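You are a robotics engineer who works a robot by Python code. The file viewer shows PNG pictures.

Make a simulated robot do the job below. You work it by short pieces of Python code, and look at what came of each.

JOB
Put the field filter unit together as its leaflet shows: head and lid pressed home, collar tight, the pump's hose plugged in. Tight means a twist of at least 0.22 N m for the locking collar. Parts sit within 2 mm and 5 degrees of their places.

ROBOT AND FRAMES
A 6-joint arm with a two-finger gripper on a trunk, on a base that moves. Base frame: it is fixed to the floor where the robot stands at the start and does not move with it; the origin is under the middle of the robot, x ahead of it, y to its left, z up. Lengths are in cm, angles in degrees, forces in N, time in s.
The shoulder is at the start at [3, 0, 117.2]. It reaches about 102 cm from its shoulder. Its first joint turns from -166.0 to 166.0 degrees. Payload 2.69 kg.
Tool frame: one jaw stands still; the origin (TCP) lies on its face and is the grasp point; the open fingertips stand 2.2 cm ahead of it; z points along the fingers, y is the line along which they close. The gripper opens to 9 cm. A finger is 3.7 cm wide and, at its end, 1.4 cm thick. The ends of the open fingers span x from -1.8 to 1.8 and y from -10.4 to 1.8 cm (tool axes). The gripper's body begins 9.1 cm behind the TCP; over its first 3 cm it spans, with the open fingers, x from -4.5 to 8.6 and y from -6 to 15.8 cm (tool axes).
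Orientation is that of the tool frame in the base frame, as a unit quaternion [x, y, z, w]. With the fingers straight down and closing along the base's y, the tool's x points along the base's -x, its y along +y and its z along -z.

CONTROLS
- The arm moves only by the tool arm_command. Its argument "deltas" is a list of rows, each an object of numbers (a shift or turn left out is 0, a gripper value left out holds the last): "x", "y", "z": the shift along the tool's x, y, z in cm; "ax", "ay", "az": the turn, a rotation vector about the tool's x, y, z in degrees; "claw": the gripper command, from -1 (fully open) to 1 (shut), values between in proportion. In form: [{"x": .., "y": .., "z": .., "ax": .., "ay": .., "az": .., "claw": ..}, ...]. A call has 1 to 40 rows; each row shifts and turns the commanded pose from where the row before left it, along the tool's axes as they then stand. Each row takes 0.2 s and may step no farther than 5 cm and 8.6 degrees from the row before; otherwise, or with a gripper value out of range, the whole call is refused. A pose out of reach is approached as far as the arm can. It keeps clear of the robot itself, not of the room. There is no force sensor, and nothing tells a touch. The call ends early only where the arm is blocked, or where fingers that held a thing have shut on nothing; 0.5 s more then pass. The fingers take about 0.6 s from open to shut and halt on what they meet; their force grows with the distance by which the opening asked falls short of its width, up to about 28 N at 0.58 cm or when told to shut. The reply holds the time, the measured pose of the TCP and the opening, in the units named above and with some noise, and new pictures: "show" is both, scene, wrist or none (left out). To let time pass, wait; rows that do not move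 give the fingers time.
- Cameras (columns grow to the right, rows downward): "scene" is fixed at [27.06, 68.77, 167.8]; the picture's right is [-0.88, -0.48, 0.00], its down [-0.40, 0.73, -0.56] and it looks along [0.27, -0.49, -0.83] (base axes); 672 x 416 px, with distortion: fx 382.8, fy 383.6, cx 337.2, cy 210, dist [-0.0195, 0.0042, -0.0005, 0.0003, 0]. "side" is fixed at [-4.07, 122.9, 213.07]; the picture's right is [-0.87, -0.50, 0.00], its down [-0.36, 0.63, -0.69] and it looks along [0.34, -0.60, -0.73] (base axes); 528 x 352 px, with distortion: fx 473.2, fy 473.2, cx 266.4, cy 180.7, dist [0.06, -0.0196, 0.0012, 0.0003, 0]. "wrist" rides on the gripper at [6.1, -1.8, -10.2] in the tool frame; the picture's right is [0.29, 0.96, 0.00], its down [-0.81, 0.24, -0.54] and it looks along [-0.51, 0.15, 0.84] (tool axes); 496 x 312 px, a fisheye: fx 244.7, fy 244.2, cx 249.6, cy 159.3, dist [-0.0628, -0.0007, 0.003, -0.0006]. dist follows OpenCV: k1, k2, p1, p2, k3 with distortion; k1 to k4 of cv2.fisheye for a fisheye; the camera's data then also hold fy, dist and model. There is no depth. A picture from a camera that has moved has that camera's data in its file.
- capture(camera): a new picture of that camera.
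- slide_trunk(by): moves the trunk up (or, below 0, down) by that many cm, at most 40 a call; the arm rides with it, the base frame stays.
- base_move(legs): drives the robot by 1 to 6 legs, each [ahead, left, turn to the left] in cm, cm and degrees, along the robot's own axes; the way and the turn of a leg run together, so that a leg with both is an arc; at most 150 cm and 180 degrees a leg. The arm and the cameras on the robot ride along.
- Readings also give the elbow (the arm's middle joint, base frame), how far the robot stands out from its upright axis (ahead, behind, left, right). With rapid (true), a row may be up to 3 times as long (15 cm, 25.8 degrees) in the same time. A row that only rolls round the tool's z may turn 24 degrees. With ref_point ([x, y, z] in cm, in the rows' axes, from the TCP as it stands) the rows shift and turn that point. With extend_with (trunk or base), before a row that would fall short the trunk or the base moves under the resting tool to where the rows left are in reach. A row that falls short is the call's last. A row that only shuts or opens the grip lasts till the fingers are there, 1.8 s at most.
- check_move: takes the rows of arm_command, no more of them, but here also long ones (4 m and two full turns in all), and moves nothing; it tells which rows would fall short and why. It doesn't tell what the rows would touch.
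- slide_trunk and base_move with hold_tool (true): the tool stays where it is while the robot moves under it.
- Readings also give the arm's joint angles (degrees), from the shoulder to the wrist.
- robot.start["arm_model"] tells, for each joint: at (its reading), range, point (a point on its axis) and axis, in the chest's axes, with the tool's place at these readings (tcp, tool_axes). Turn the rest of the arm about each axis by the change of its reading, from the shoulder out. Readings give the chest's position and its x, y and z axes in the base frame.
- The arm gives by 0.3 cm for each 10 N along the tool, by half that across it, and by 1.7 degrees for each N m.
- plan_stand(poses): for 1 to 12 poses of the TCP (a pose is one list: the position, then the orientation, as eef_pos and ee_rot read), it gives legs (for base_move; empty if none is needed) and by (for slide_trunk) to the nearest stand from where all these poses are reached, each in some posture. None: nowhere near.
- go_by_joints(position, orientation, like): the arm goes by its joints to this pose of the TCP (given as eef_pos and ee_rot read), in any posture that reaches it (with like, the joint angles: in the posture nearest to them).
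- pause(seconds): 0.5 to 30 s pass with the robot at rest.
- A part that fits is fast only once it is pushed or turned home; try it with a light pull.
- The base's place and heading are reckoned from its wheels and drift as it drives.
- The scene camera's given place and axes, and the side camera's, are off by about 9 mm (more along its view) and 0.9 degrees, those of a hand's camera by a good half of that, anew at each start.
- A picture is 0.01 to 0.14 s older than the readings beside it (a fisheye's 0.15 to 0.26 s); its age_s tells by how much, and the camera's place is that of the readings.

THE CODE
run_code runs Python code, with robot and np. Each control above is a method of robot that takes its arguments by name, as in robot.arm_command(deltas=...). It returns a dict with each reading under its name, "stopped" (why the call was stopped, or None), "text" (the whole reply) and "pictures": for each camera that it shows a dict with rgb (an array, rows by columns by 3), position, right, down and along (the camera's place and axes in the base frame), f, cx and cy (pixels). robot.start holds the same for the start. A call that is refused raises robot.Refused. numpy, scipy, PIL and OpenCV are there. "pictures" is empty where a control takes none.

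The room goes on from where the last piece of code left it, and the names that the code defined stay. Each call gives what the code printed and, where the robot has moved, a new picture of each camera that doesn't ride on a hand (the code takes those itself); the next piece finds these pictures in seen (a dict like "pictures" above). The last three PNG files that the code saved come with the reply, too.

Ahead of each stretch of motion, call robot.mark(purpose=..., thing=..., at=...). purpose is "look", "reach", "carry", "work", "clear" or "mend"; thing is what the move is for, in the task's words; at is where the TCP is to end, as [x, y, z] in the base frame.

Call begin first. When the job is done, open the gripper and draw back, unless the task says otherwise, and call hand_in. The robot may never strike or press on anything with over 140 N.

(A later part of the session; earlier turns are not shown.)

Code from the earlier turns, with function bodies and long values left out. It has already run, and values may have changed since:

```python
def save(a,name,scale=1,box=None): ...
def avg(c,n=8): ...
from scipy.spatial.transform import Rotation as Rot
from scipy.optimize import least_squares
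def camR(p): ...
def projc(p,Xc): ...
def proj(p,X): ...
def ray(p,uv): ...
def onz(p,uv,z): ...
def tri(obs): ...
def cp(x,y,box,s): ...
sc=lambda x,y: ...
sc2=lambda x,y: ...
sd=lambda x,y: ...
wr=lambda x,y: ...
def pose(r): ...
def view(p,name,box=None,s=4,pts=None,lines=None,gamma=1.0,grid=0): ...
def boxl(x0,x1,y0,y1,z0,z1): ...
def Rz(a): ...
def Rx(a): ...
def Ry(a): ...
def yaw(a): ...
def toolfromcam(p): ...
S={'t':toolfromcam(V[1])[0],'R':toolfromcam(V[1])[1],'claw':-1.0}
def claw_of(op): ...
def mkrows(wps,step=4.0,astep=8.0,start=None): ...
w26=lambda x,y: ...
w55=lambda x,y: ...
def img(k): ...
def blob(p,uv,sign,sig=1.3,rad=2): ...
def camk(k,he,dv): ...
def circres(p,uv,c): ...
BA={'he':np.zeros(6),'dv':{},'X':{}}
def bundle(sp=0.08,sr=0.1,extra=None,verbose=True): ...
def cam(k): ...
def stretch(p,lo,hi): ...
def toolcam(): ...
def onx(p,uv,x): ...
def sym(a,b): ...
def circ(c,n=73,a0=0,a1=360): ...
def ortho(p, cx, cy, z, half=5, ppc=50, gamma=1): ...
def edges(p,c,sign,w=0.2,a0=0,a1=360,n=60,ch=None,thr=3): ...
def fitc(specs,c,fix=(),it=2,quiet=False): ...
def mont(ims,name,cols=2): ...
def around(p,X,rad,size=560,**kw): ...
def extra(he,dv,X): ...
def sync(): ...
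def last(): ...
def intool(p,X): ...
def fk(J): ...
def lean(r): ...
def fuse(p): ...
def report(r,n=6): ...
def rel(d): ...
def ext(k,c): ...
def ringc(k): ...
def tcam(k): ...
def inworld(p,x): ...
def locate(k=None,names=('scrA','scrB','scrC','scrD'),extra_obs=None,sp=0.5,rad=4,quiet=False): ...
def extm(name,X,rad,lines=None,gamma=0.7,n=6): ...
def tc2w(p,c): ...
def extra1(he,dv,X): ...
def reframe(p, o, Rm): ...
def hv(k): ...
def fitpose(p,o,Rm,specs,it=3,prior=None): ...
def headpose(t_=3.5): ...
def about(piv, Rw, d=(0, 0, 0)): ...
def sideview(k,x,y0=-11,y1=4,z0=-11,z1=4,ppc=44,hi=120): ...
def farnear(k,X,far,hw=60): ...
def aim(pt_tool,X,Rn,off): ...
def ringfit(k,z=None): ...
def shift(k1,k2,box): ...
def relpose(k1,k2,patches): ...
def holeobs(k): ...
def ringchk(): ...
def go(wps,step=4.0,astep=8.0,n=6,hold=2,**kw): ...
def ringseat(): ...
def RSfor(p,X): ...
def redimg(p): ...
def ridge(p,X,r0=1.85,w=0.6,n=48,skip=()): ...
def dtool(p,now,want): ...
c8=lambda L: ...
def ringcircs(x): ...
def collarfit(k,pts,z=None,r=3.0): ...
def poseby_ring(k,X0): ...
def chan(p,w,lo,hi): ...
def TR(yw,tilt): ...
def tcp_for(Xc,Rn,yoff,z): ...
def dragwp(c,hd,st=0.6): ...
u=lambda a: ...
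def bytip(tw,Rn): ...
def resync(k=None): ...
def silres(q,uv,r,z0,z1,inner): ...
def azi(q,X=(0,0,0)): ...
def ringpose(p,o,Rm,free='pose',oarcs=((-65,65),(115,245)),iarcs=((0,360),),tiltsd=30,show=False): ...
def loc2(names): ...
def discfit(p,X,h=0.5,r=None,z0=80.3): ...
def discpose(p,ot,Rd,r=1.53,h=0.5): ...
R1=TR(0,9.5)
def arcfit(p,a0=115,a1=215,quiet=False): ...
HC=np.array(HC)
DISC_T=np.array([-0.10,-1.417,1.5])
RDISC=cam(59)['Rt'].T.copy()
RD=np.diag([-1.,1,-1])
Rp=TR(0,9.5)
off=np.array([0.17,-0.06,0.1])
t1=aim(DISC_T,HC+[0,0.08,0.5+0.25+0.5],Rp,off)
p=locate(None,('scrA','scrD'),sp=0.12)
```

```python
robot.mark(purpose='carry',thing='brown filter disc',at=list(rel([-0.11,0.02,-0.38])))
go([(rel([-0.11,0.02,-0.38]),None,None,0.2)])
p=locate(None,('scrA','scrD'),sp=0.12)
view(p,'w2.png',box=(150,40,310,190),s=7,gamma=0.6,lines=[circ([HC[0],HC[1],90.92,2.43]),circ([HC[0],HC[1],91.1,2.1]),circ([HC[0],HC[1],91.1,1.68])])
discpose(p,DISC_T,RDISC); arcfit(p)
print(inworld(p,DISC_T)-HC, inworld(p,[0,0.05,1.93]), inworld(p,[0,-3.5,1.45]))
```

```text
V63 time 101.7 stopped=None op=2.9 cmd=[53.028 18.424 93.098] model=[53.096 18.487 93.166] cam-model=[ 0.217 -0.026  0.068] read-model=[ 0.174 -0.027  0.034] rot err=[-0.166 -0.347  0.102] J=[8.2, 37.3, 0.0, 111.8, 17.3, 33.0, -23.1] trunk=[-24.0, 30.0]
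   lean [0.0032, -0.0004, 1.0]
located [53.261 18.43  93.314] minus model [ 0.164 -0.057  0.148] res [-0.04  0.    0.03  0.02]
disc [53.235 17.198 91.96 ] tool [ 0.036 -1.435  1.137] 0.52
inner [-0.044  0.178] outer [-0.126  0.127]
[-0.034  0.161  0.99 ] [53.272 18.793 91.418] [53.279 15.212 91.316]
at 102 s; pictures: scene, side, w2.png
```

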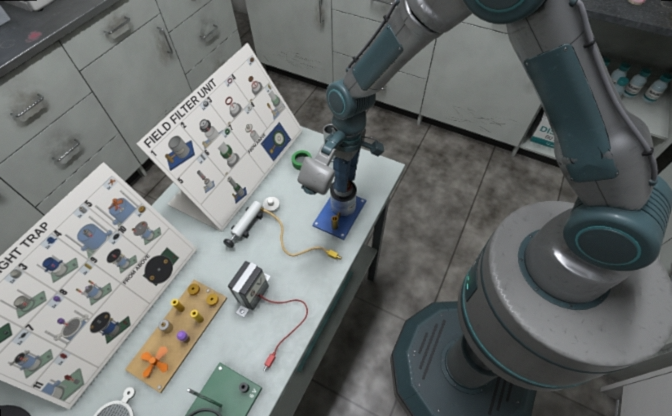

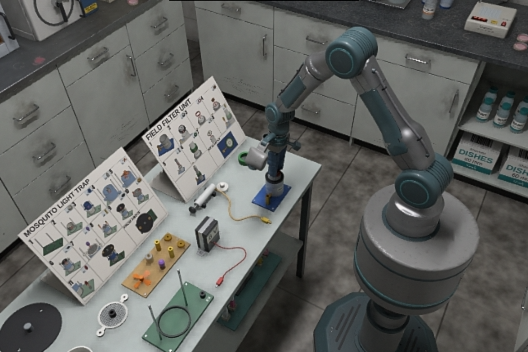

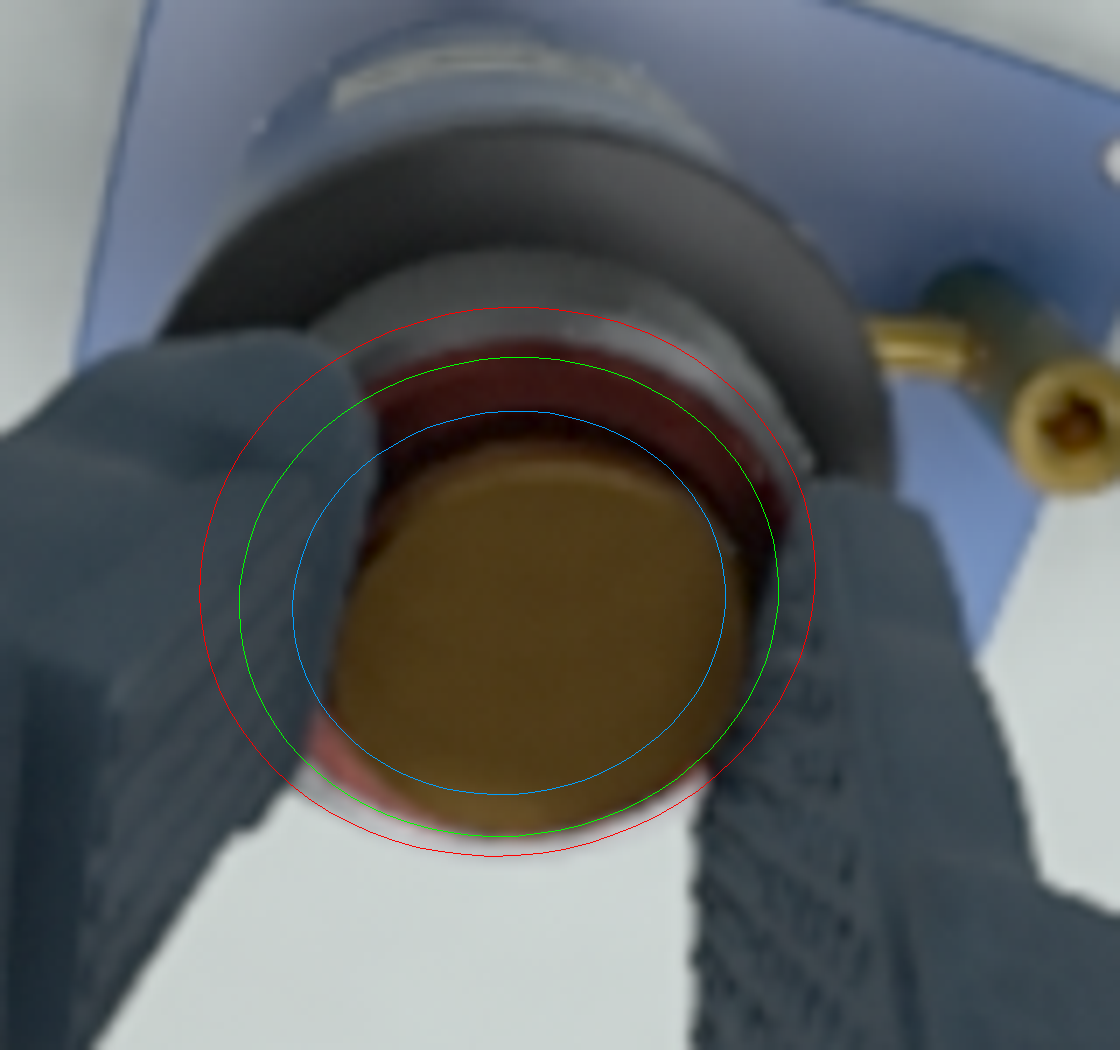

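```python
t=S['t'].copy()
go([(t,None,3.06),(t,None,None),(t,None,None),(t,None,3.45),(t,None,None)],hold=3)
p=locate(None,('scrA','scrD'),sp=0.12)
view(p,'w2.png',box=(150,40,310,190),s=7,gamma=0.6)
```

```text
V64 time 103.5 stopped=None op=3.44 cmd=[53.028 18.424 93.098] model=[53.096 18.487 93.166] cam-model=[ 0.108 -0.052  0.034] read-model=[ 0.124 -0.157  0.044] rot err=[-0.164 -0.129  0.131] J=[8.2, 37.4, 0.0, 111.8, 17.3, 33.1, -23.0] trunk=[-24.0, 30.0]
   lean [0.0032, -0.0004, 1.0]
located [53.163 18.463 93.218] minus model [ 0.066 -0.024  0.052] res [-0.01 -0.    0.01  0.01]
at 104 s; pictures: scene, side, w2.png
```

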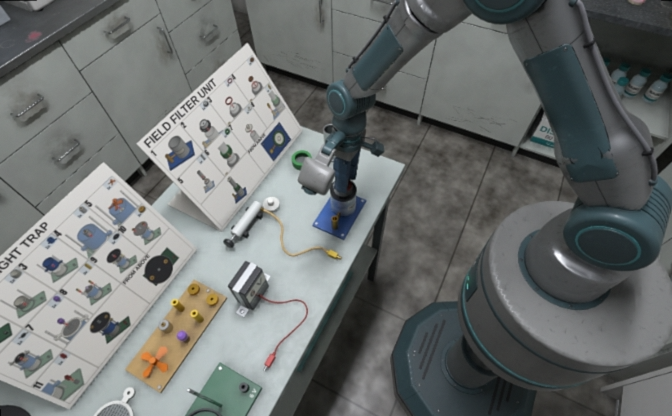

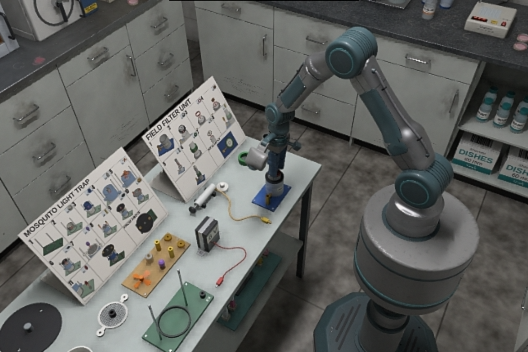

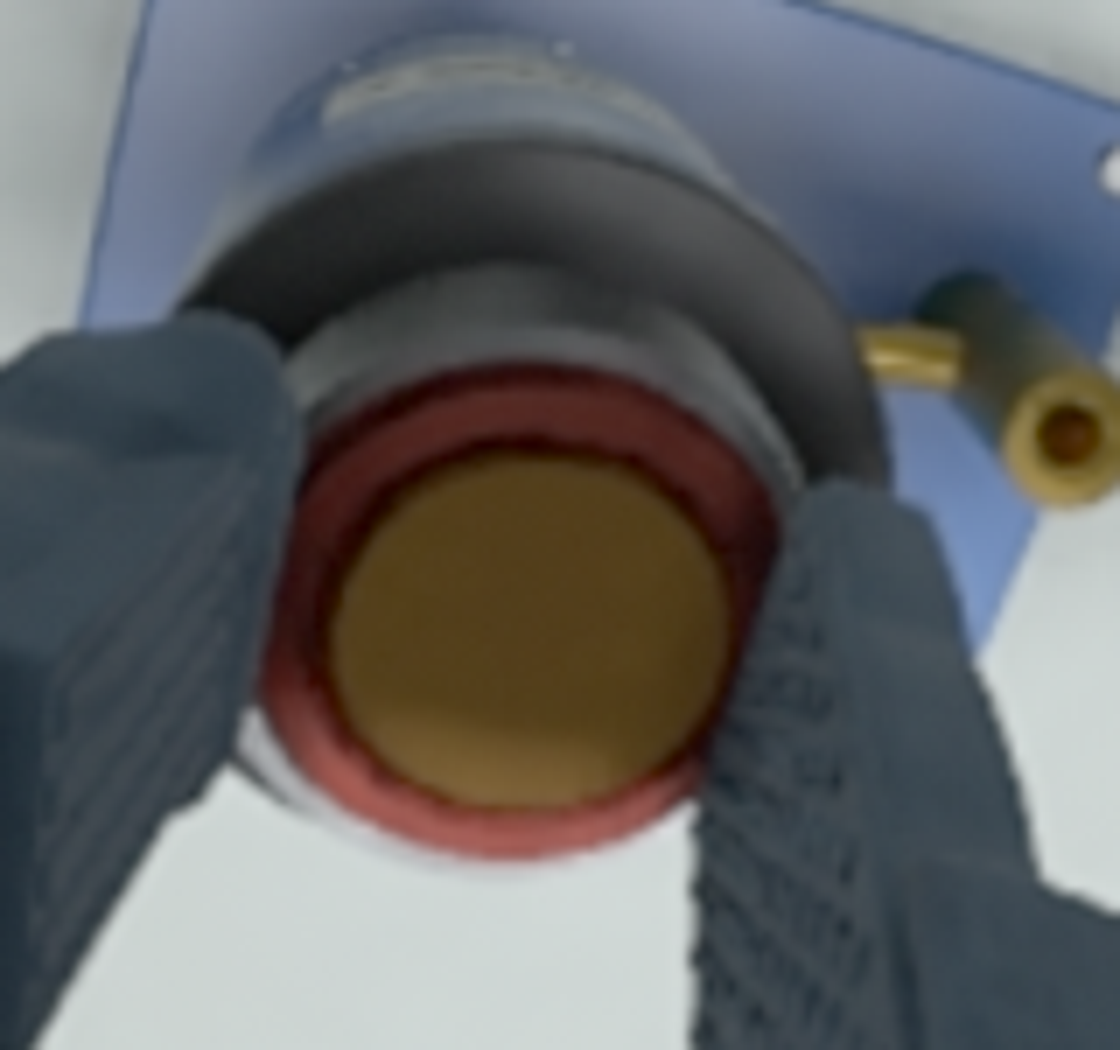

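```python
def topfit(p,X,r,ch,sign,w=0.25,free_r=False,thr=0.7,arcs=((0,360),)):
    o=np.array(X,float); Rm=np.eye(3)
    for it in range(3):
        q=reframe(p,o,Rm); e=np.concatenate([edges(q,[0,0,0,r],sign,w,a,b,n=int((b-a)/4),ch=ch,thr=thr) for a,b in arcs])
        g=lambda x:circres(reframe(p,o+x[:3],Rot.from_rotvec([x[3],x[4],0],degrees=True).as_matrix()@Rm),e,np.array([0,0,0,r]))
        s=least_squares(g,np.zeros(5),loss='cauchy',f_scale=0.3); o=o+s.x[:3]; Rm=Rot.from_rotvec([s.x[3],s.x[4],0],degrees=True).as_matrix()@Rm
    print('centre-HC',o-HC,'tilt',Rot.from_matrix(Rm).as_rotvec(degrees=True),len(e),np.median(abs(s.fun)).round(2)); return o,Rm
p=last()
for r_ in (1.5,1.53,1.56): topfit(p,HC+[0,0.2,0.5],r_,(0,1,-1),-1)
topfit(p,HC+[0,0.2,0.5],1.53,(0,1,0),-1)
topfit(p,HC+[0,0.15,0.45],2.1,(1,-1,0),-1,arcs=((-80,70),(110,240)))
extm('e.png',HC,6)
```

```text
centre-HC [-0.127  0.167  0.834] tilt [-0.573 -0.973 -0.006] 90 0.22
centre-HC [-0.012  0.212  0.604] tilt [-0.501 -1.187 -0.001] 90 0.23
centre-HC [0.107 0.26  0.375] tilt [-0.586 -1.121 -0.006] 90 0.26
centre-HC [0.067 0.247 0.482] tilt [-0.607 -0.211  0.001] 90 0.2
centre-HC [-0.092  0.205  0.689] tilt [-3.536  0.012  0.013] 66 0.23
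at 104 s; pictures: e.png
```

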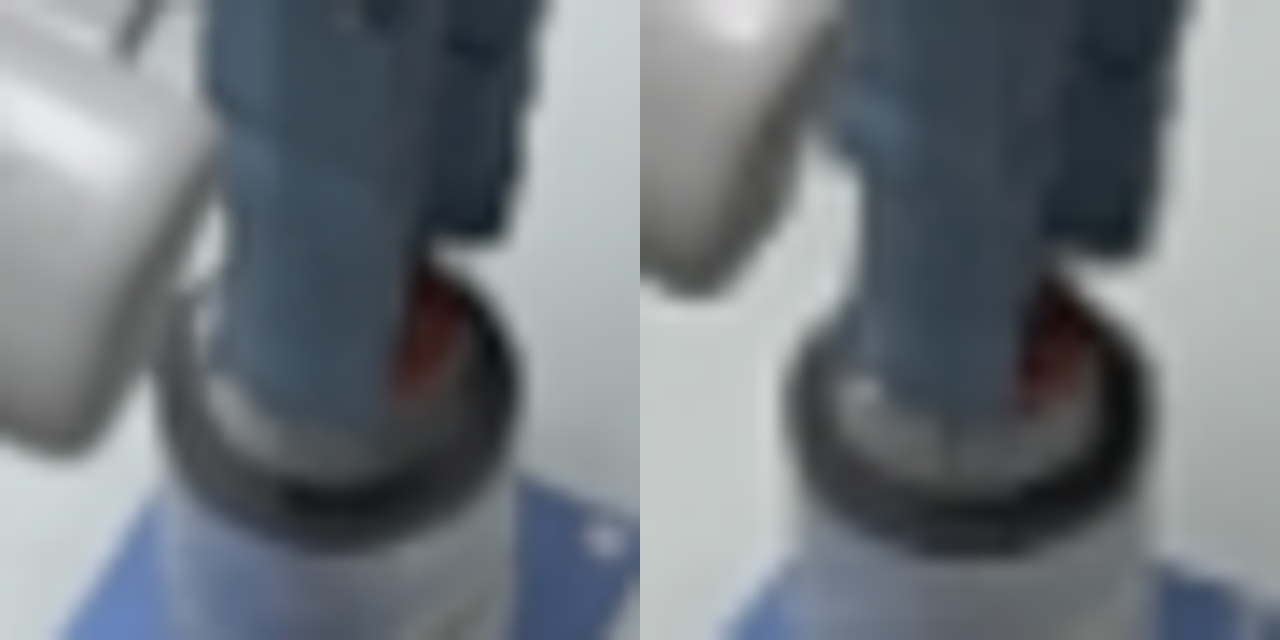

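```python
robot.mark(purpose='clear',thing='brown filter disc',at=list(rel([0,0.3,4])))
go([(rel([0,0.15,0.6]),None,None,0.3),(rel([0,0.8,4.2]),TR(0,4),None,2)])
p=locate(None,('scrA','scrD'),sp=0.12)
view(p,'w2.png',box=(160,30,290,150),s=8,gamma=0.7)
topfit(p,HC+[0,0.1,0.5],1.53,(0,1,-1),-1)
topfit(p,HC+[0,0.1,0.45],2.1,(1,-1,0),-1)
robot.mark(purpose='reach',thing='funnel',at=[65,4.4,89.5])
go([([59,12,98],yaw(0),5.6),([65.0,4.5,96.5],yaw(0)),([65.0,4.5,95.0],yaw(0),None,1.5)])
p=locate(None,('scrA','scrB'),sp=0.12)
view(p,'w.png',s=2.6,gamma=0.8,lines=[circ([65.12,1.76,91.5,2.08]),circ([65.12,1.76,80.3,2.41])],pts=[BA['X'][n] for n in('scrA','scrB','scrC','scrD')])
```

```text
V65 time 105.0 stopped=None op=3.44 cmd=[53.028 19.224 97.298] model=[53.097 19.305 97.367] cam-model=[-0.198 -0.165 -0.064] read-model=[-0.037 -0.055  0.073] rot err=[-0.038 -0.132  0.094] J=[4.8, 32.0, 0.0, 112.4, 6.7, 35.7, -10.4] trunk=[-24.0, 30.0]
   lean [0.0032, -0.0002, 1.0]
located [53.076 19.249 97.394] minus model [-0.021 -0.056  0.027] res [-0.02 -0.    0.01  0.  ]
centre-HC [0.106 0.214 0.299] tilt [-0.363 -3.898 -0.014] 90 0.17
centre-HC [0.06  0.148 0.309] tilt [-2.253 -2.273 -0.012] 86 0.17
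V66 time 107.3 stopped=None op=5.56 cmd=[65.   4.5 95. ] model=[65.126  4.514 95.012] cam-model=[-0.083 -0.003  0.189] read-model=[-0.146  0.096  0.138] rot err=[0.017 0.179 0.177] J=[15.6, 49.0, 0.0, 81.9, 0.1, 49.0, -15.8] trunk=[-24.0, 30.0]
   lean [0.0038, -0.0009, 1.0]
located [65.017  4.519 95.061] minus model [-0.109  0.004  0.048] res [ 0.01 -0.01]
at 107 s; pictures: scene, side, w2.png, w.png
```

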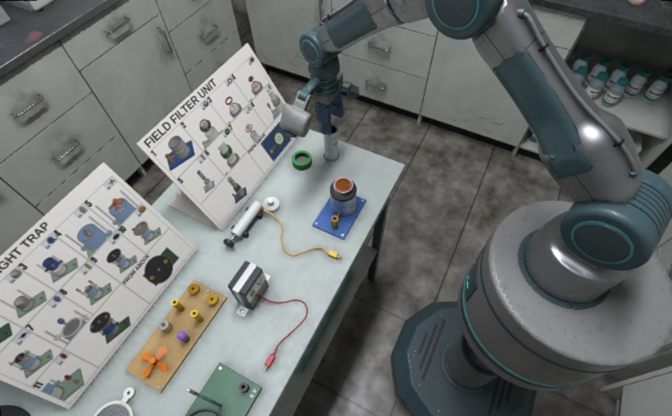

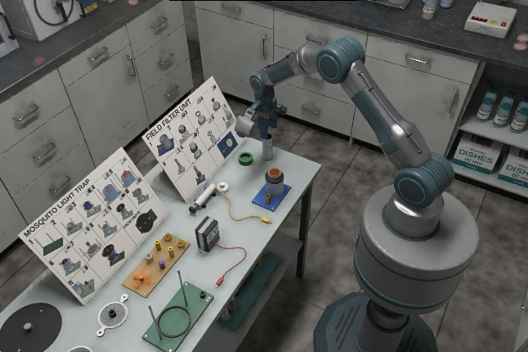

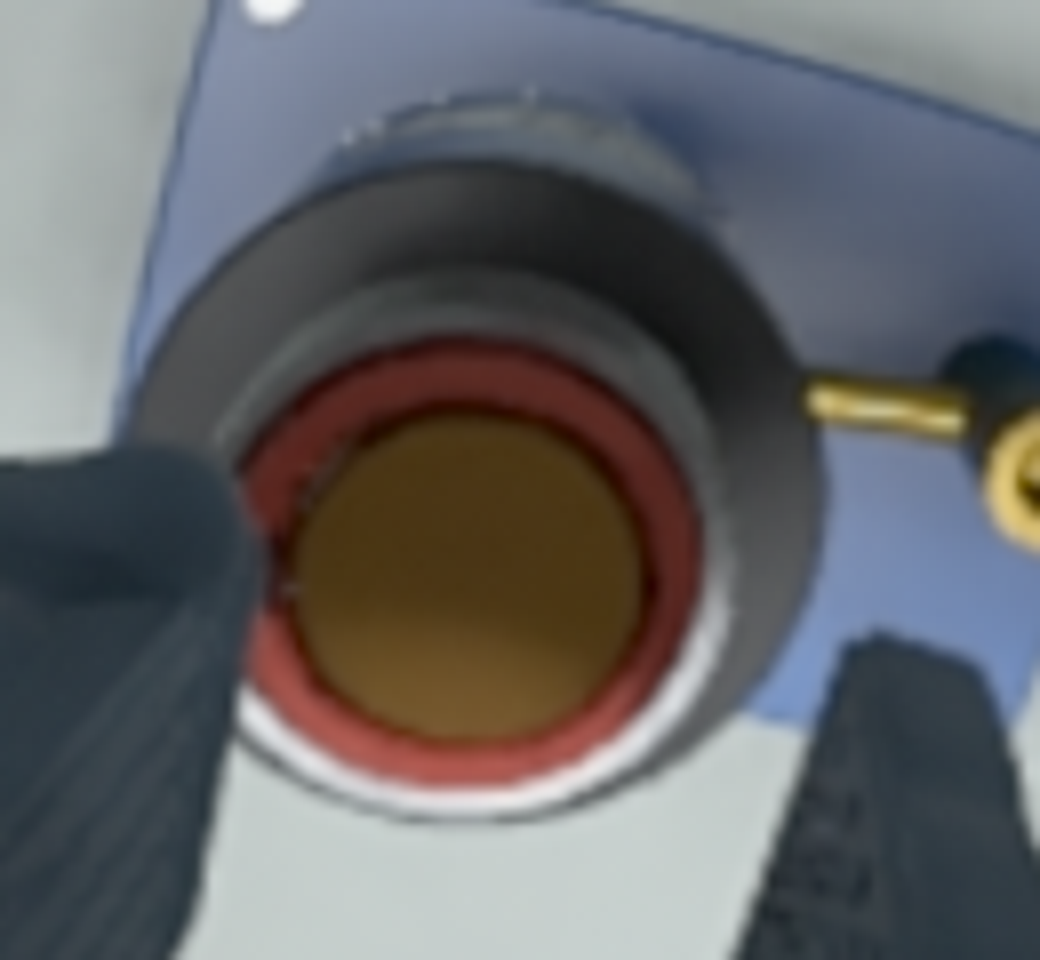

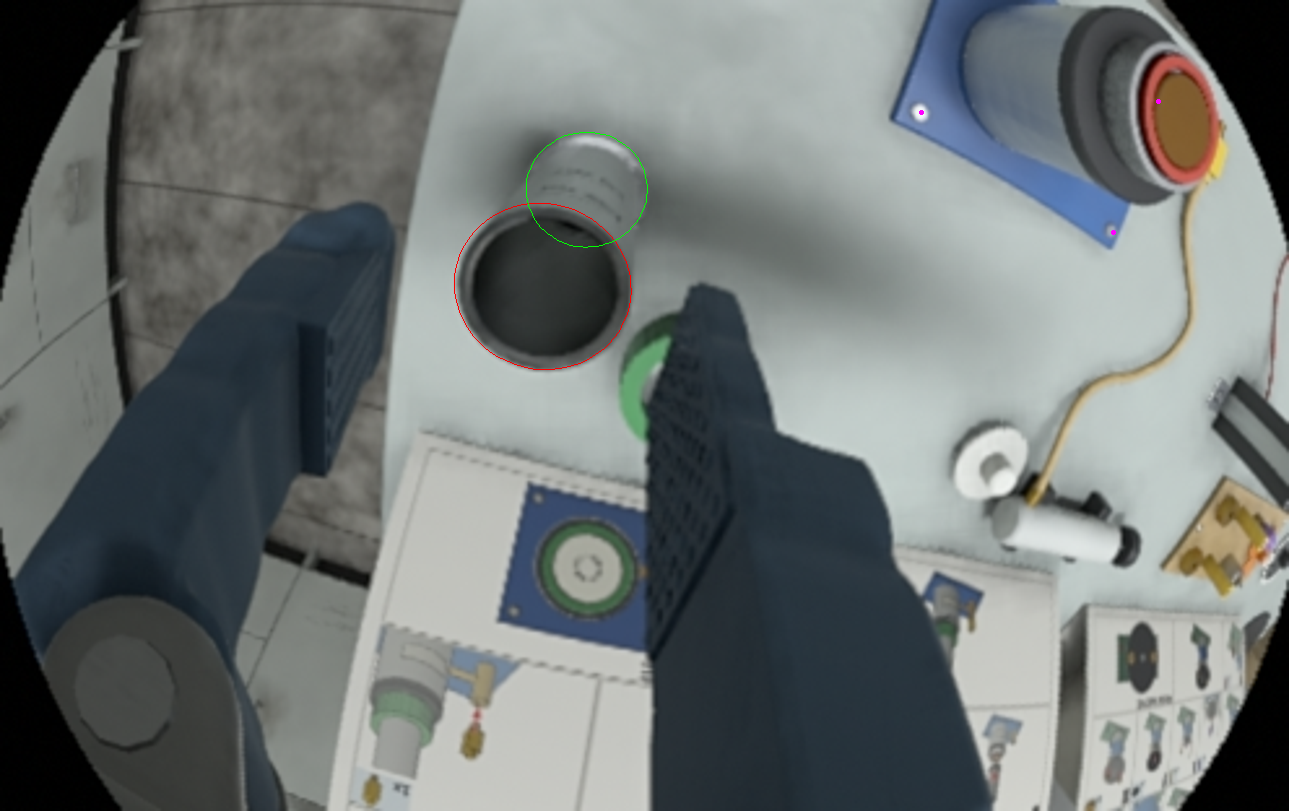

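```python
p=locate(None,('scrB','scrC'),sp=0.12)
view(p,'w2.png',box=(395,0,485,90),s=11,gamma=0.8)
ci=fitc([(p,dict(sign=1,w=0.25))],[65.12,1.76,91.5,1.72],fix=(2,))
co=fitc([(p,dict(sign=1,w=0.2,a0=-120,a1=120))],[65.12,1.76,91.5,2.05],fix=(2,))
view(p,'w.png',box=(165,35,265,155),s=9,gamma=0.8,lines=[circ(ci),circ(co)])
print(intool(p,ci[:3]))
```

```text
located [64.899  5.074 94.033] minus model [-0.227  0.559 -0.979] res [ 0.43  0.22 -0.56 -0.36]
[64.803  2.231 91.5    1.711] n [30] med res 0.97
[65.209  2.778 91.5    1.237] n [38] med res 0.77
[ 0.104 -2.821  2.557]
at 107 s; pictures: w2.png, w.png
```

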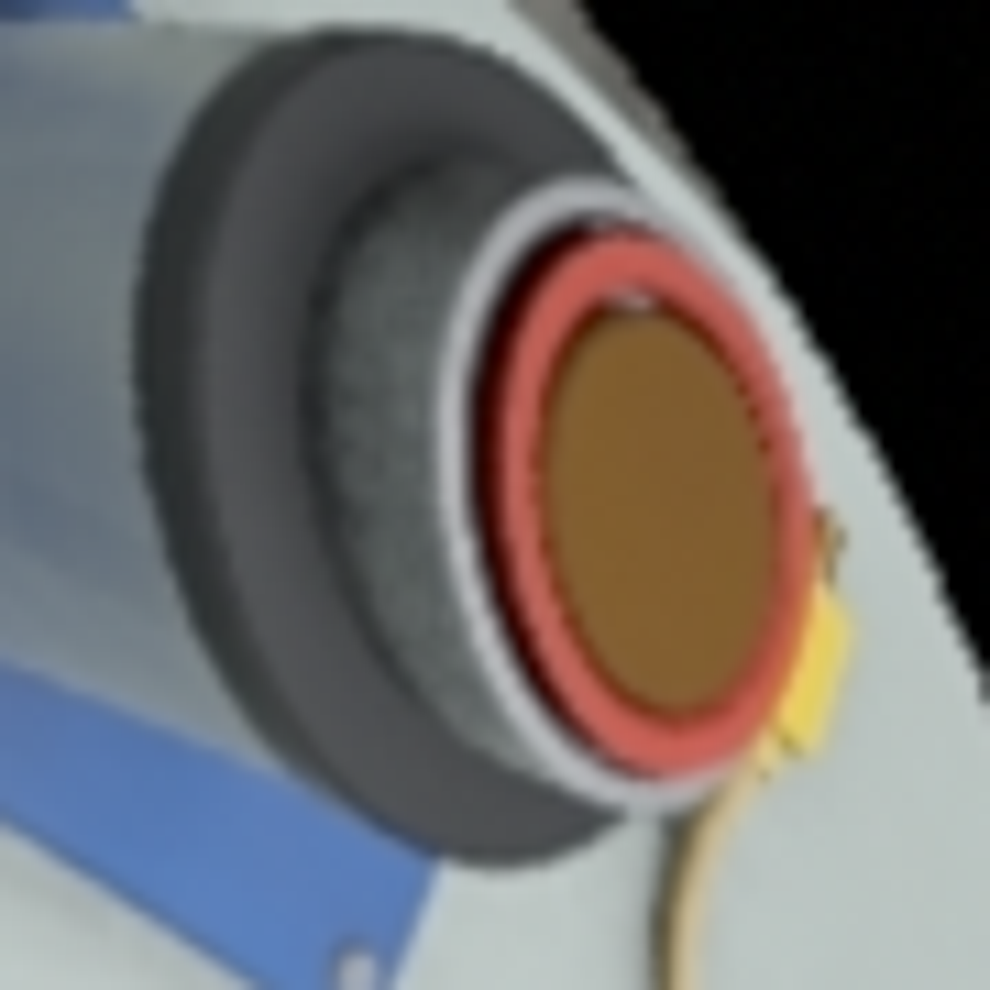

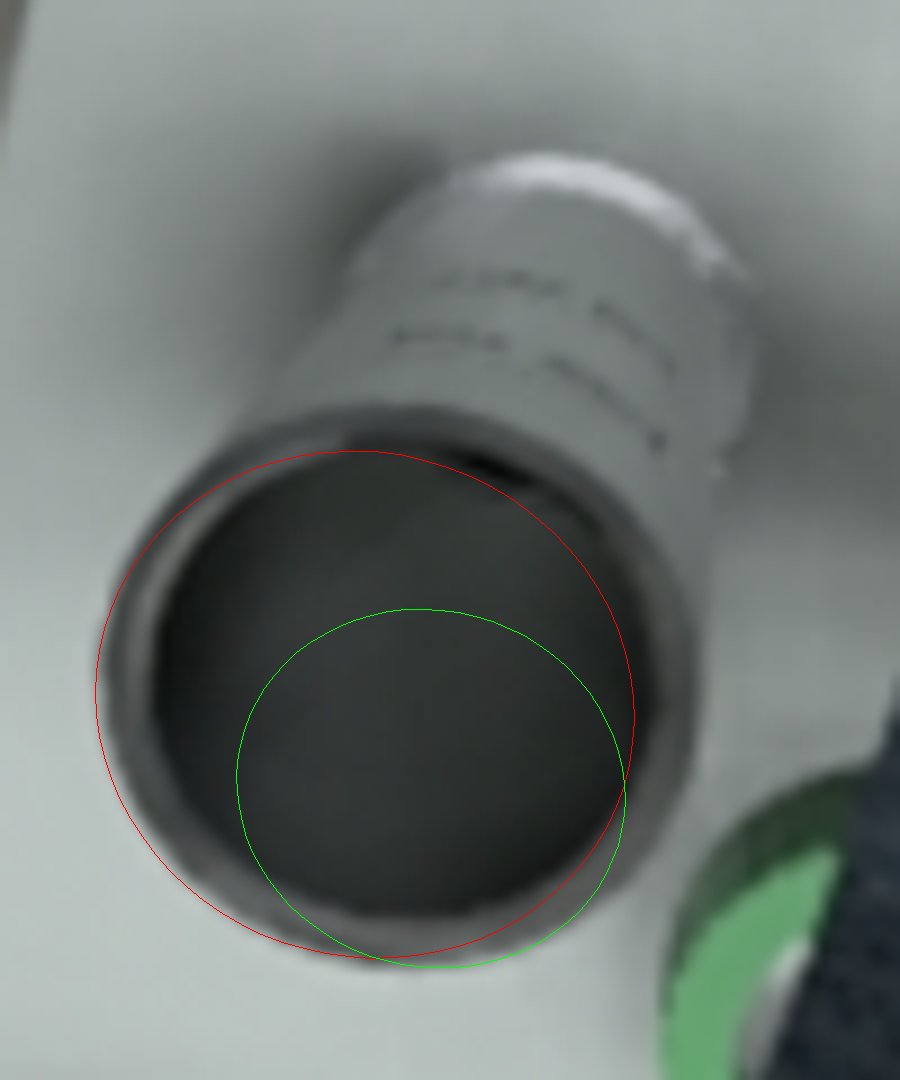

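```python
p=locate(None,('scrB',),sp=0.12)
ci=fitc([(p,dict(sign=1,w=0.2))],[65.12,1.76,91.5,1.72],fix=(2,))
co=fitc([(p,dict(sign=1,w=0.15))],[65.12,1.76,91.5,2.05],fix=(2,))
cf=fitc([(p,dict(sign=-1,w=0.3,a0=125,a1=215))],[65.12,1.76,81.0,2.41],fix=(2,3))
view(p,'w.png',box=(165,35,265,155),s=9,gamma=0.8,lines=[circ(ci),circ(co),circ(cf)])
print(intool(p,ci[:3]),intool(p,co[:3]))
```

```text
located [65.017  4.519 95.061] minus model [-0.109  0.004  0.048] res [ 0.01 -0.01]
[65.11   1.841 91.5    1.722] n [60] med res 0.25
[65.163  1.83  91.5    2.047] n [60] med res 0.09
[65.191  1.837 81.     2.41 ] n [57] med res 0.14
[-0.096 -2.68   3.559] [-0.149 -2.691  3.559]
at 107 s; pictures: w.png
```

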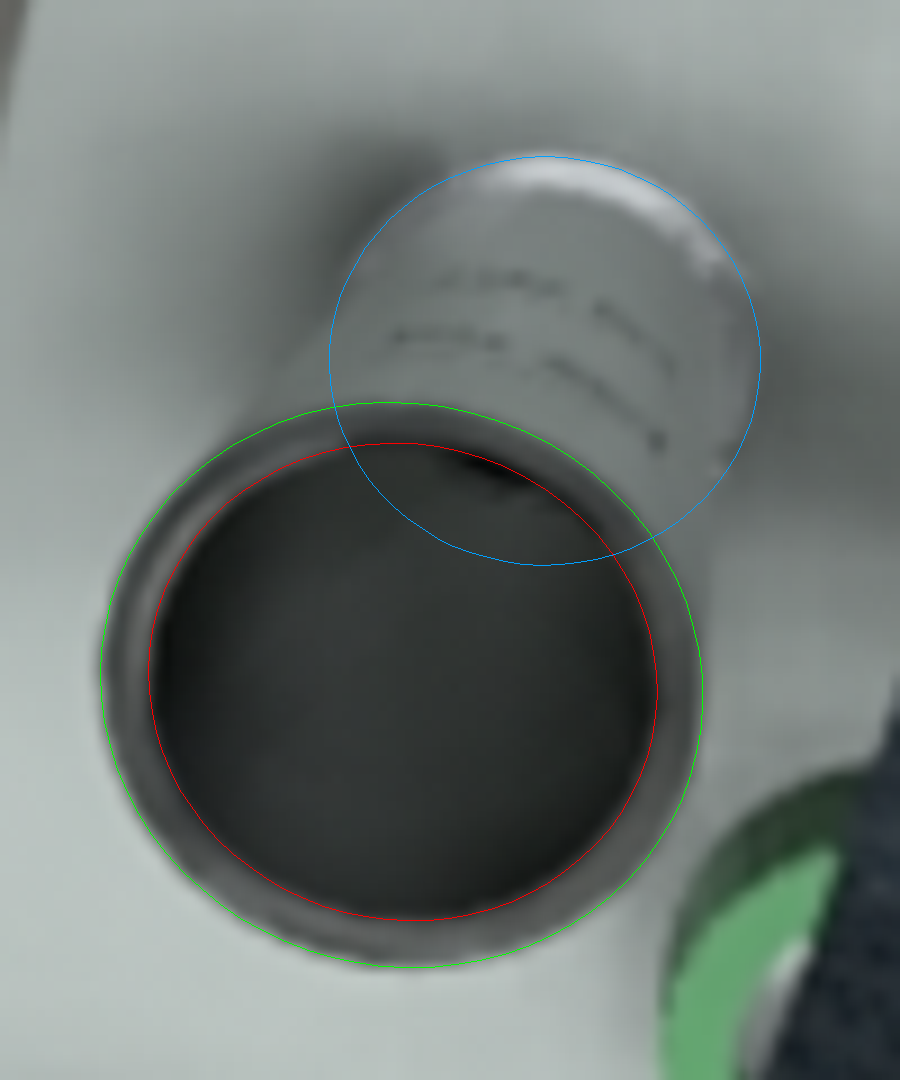

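```python
robot.mark(purpose='reach',thing='funnel',at=[65.03,3.9,89.5])
go([([65.03,4.4,92.5],None,None,2),([65.03,4.1,90],None,None,2),([65.03,3.9,89.5],None,None,1)])
p=locate(None,('scrB',),sp=0.12)
co=fitc([(p,dict(sign=0,w=0.12))],[65.16,1.83,91.5,2.05],fix=(2,))
ci=fitc([(p,dict(sign=1,w=0.15))],[65.16,1.83,91.5,1.72],fix=(2,))
print(intool(p,ci[:3]),intool(p,co[:3]))
view(p,'w.png',s=2.6,gamma=0.7,lines=[circ(ci),circ(co),circ(cf)])
```

```text
V67 time 109.6 stopped=None op=5.56 cmd=[65.03  3.9  89.5 ] model=[65.161  3.91  89.503] cam-model=[ 0.21  -0.125  0.328] read-model=[ 0.029 -0.071  0.217] rot err=[0.018 0.089 0.111] J=[16.2, 54.4, 0.0, 80.8, 0.1, 44.7, -16.4] trunk=[-24.0, 30.0]
   lean [0.0039, -0.001, 1.0]
located [65.267  3.855 89.542] minus model [ 0.106 -0.056  0.039] res [-0.01  0.01]
[65.096  1.878 91.5    2.043] n [57] med res 0.16
[65.029  1.873 91.5    1.706] n [59] med res 0.08
[ 0.244 -1.981 -1.958] [ 0.177 -1.977 -1.958]
at 110 s; pictures: scene, side, w.png
```

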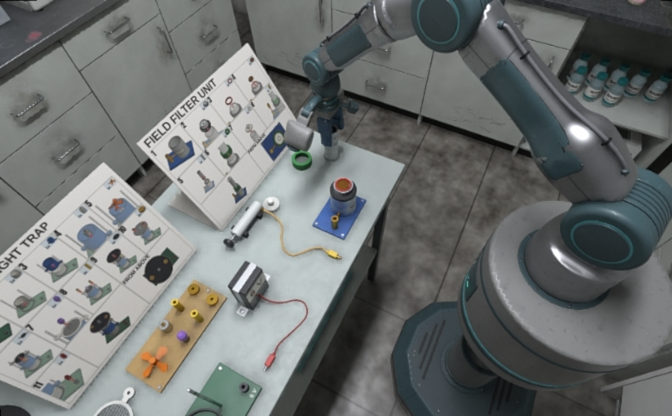

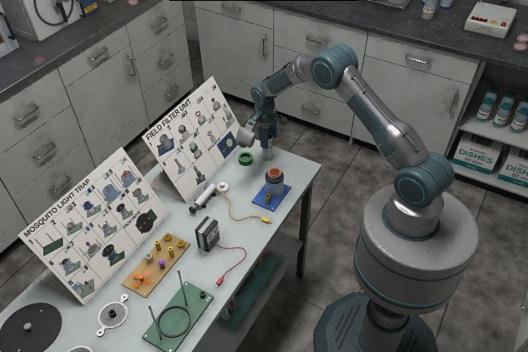

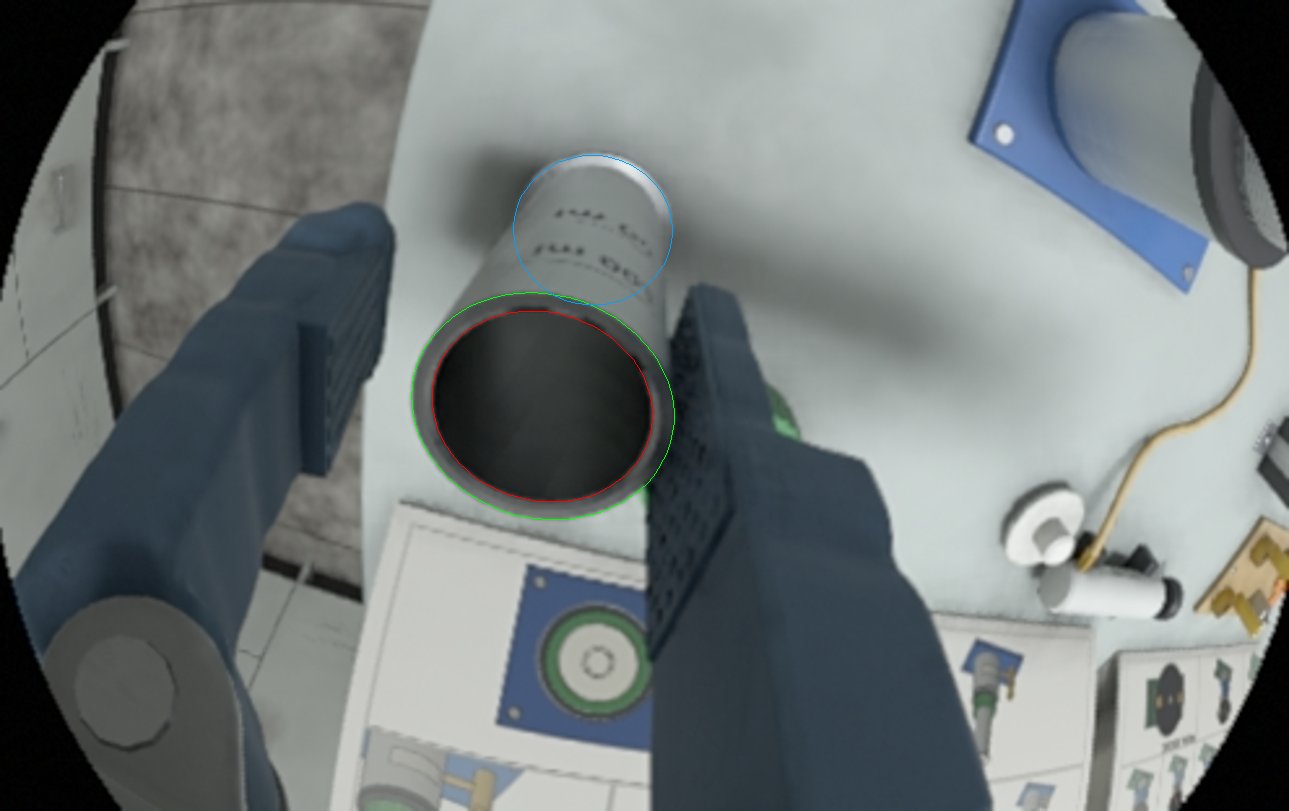

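```python
t=S['t'].copy()
go([(t,None,4.35),(t,None,None),(t,None,3.5),(t,None,None)],hold=2)
def funfit(p,top,foot):
    co=fitc([(p,dict(sign=0,w=0.12,a0=120,a1=400))],[*top,2.05],fix=(3,),quiet=True)
    ci=fitc([(p,dict(sign=1,w=0.15))],[*top,1.71],fix=(3,),quiet=True)
    cf=fitc([(p,dict(sign=-1,w=0.3,a0=115,a1=215))],[*foot,2.41],fix=(2,3),quiet=True)
    print('top o',intool(p,co[:3]),'top i',intool(p,ci[:3]),'foot',intool(p,cf[:3])); return co,ci,cf
funfit(cam(67),[65.08,1.88,91.5],[65.15,1.85,81])
p=locate(None,('scrB',),sp=0.12)
co,ci,cf=funfit(p,[65.08,1.88,91.5],[65.15,1.85,81])
view(p,'w.png',box=(140,40,300,210),s=6,gamma=0.7,lines=[circ(ci),circ(co),circ(cf)])
```

```text
V68 time 111.3 stopped=None op=3.99 cmd=[65.03  3.9  89.5 ] model=[65.134  3.91  89.523] cam-model=[ 0.15  -0.079  0.302] read-model=[ 0.066 -0.03   0.187] rot err=[-0.264  0.062  0.173] J=[16.0, 54.4, 0.0, 80.8, -0.3, 44.6, -16.0] trunk=[-24.0, 30.0]
   lean [0.0036, -0.001, 1.0]
top o [ 0.167 -1.974 -1.944] top i [ 0.231 -1.981 -1.939] foot [ 0.103 -2.004  8.542]
located [65.222  3.901 89.58 ] minus model [ 0.089 -0.01   0.057] res [-0.    0.01]
top o [ 0.077 -1.893 -1.917] top i [ 0.241 -1.886 -2.01 ] foot [ 0.035 -1.902  8.588]
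at 111 s; pictures: scene, side, w.png
```

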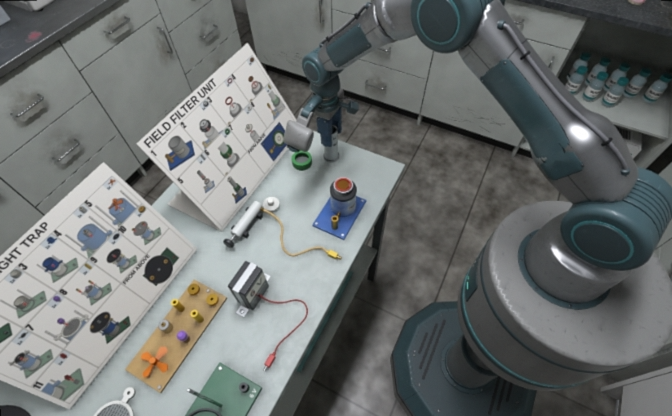

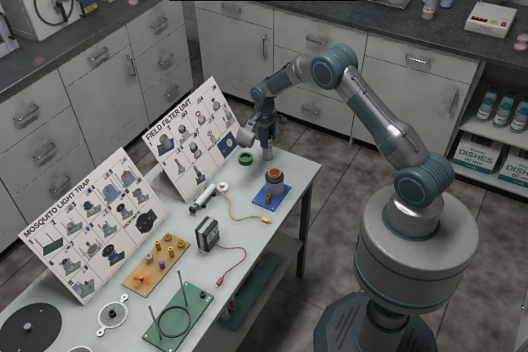

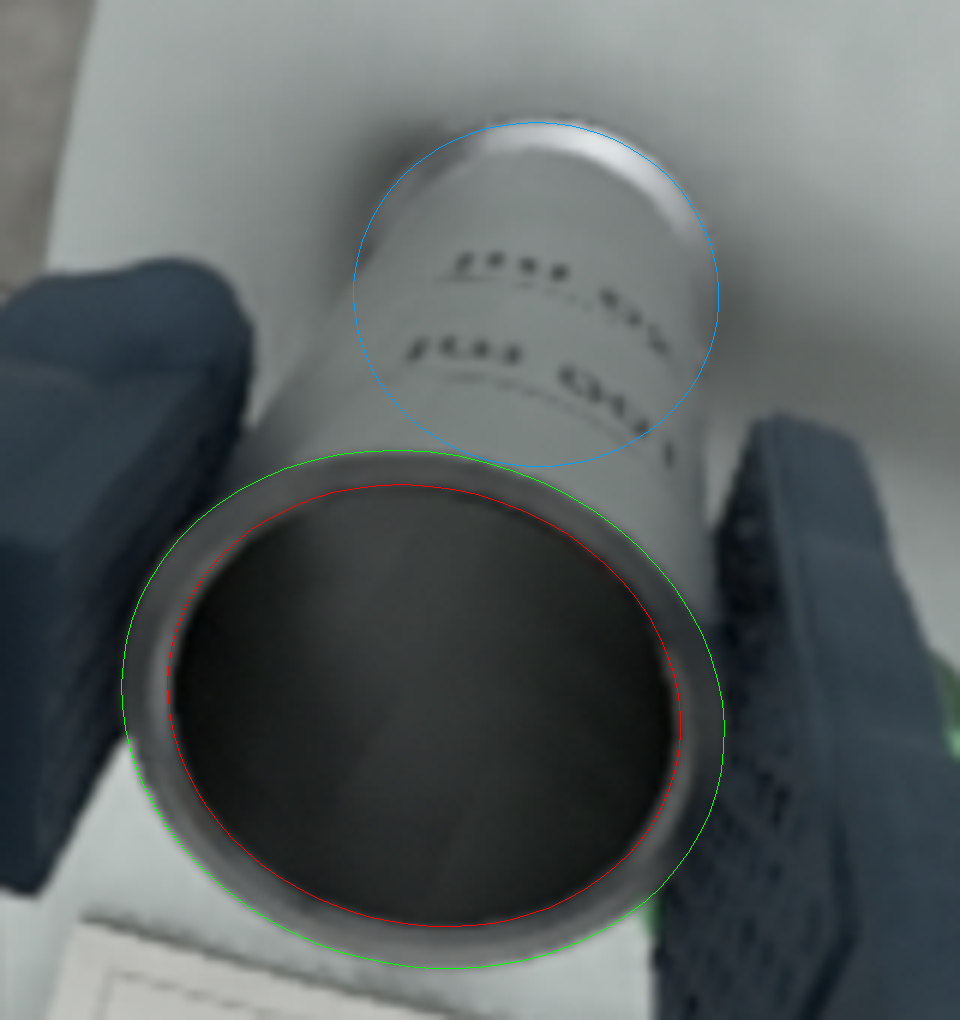

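```python
robot.mark(purpose='carry',thing='funnel',at=[53.46,19.08,100.4])
go([(rel([0,0,2]),None,None,1),([63.5,6,98],None),([59.5,11.2,102.6],None),([55,17,103.4],None),([53.46,19.08,102.8],None,None,1.5),([53.46,19.08,101.7],None,None,0.8)])
p=locate(None,('scrA','scrC','scrD'),sp=0.12,rad=2)
FT=np.array([0.15,-1.89,-1.95]); FF=np.array([0.1,-1.9,8.65])
co,ci,cf=funfit(p,inworld(p,FT),inworld(p,FF))
print(cf[:3]-HC)
view(p,'w.png',box=(170,10,310,130),s=8,gamma=0.7,lines=[circ([HC[0],HC[1],90.92,2.43]),circ([HC[0],HC[1],88.95,3.35]),circ(cf)],pts=[BA['X'][n] for n in('scrA','scrB','scrC','scrD')])
view(p,'w2.png',s=2.6,gamma=0.8)
extm('e.png',HC+[0,0,1],6)
```

```text
V69 time 115.2 stopped=None op=3.99 cmd=[ 53.46  19.08 101.7 ] model=[ 53.51  19.17 101.78] cam-model=[ 0.057 -0.153 -0.042] read-model=[ 0.07 -0.14 -0.15] rot err=[-0.136 -0.02   0.196] J=[3.1, 28.1, 0.0, 110.4, -0.3, 41.4, -3.0] trunk=[-24.0, 30.0]
   lean [0.003, -0.0001, 1.0]
located [ 53.47   19.033 101.775] minus model [-0.04  -0.137 -0.005] res [ 0.08 -0.04 -0.08  0.13 -0.02 -0.11]
top o [ 0.083 -1.888 -1.929] top i [ 0.15  -1.887 -1.923] foot [ 0.073 -1.901  8.65 ]
[-0.003 -0.006  2.515]
at 115 s; pictures: scene, side, w.png, w2.png, e.png
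```

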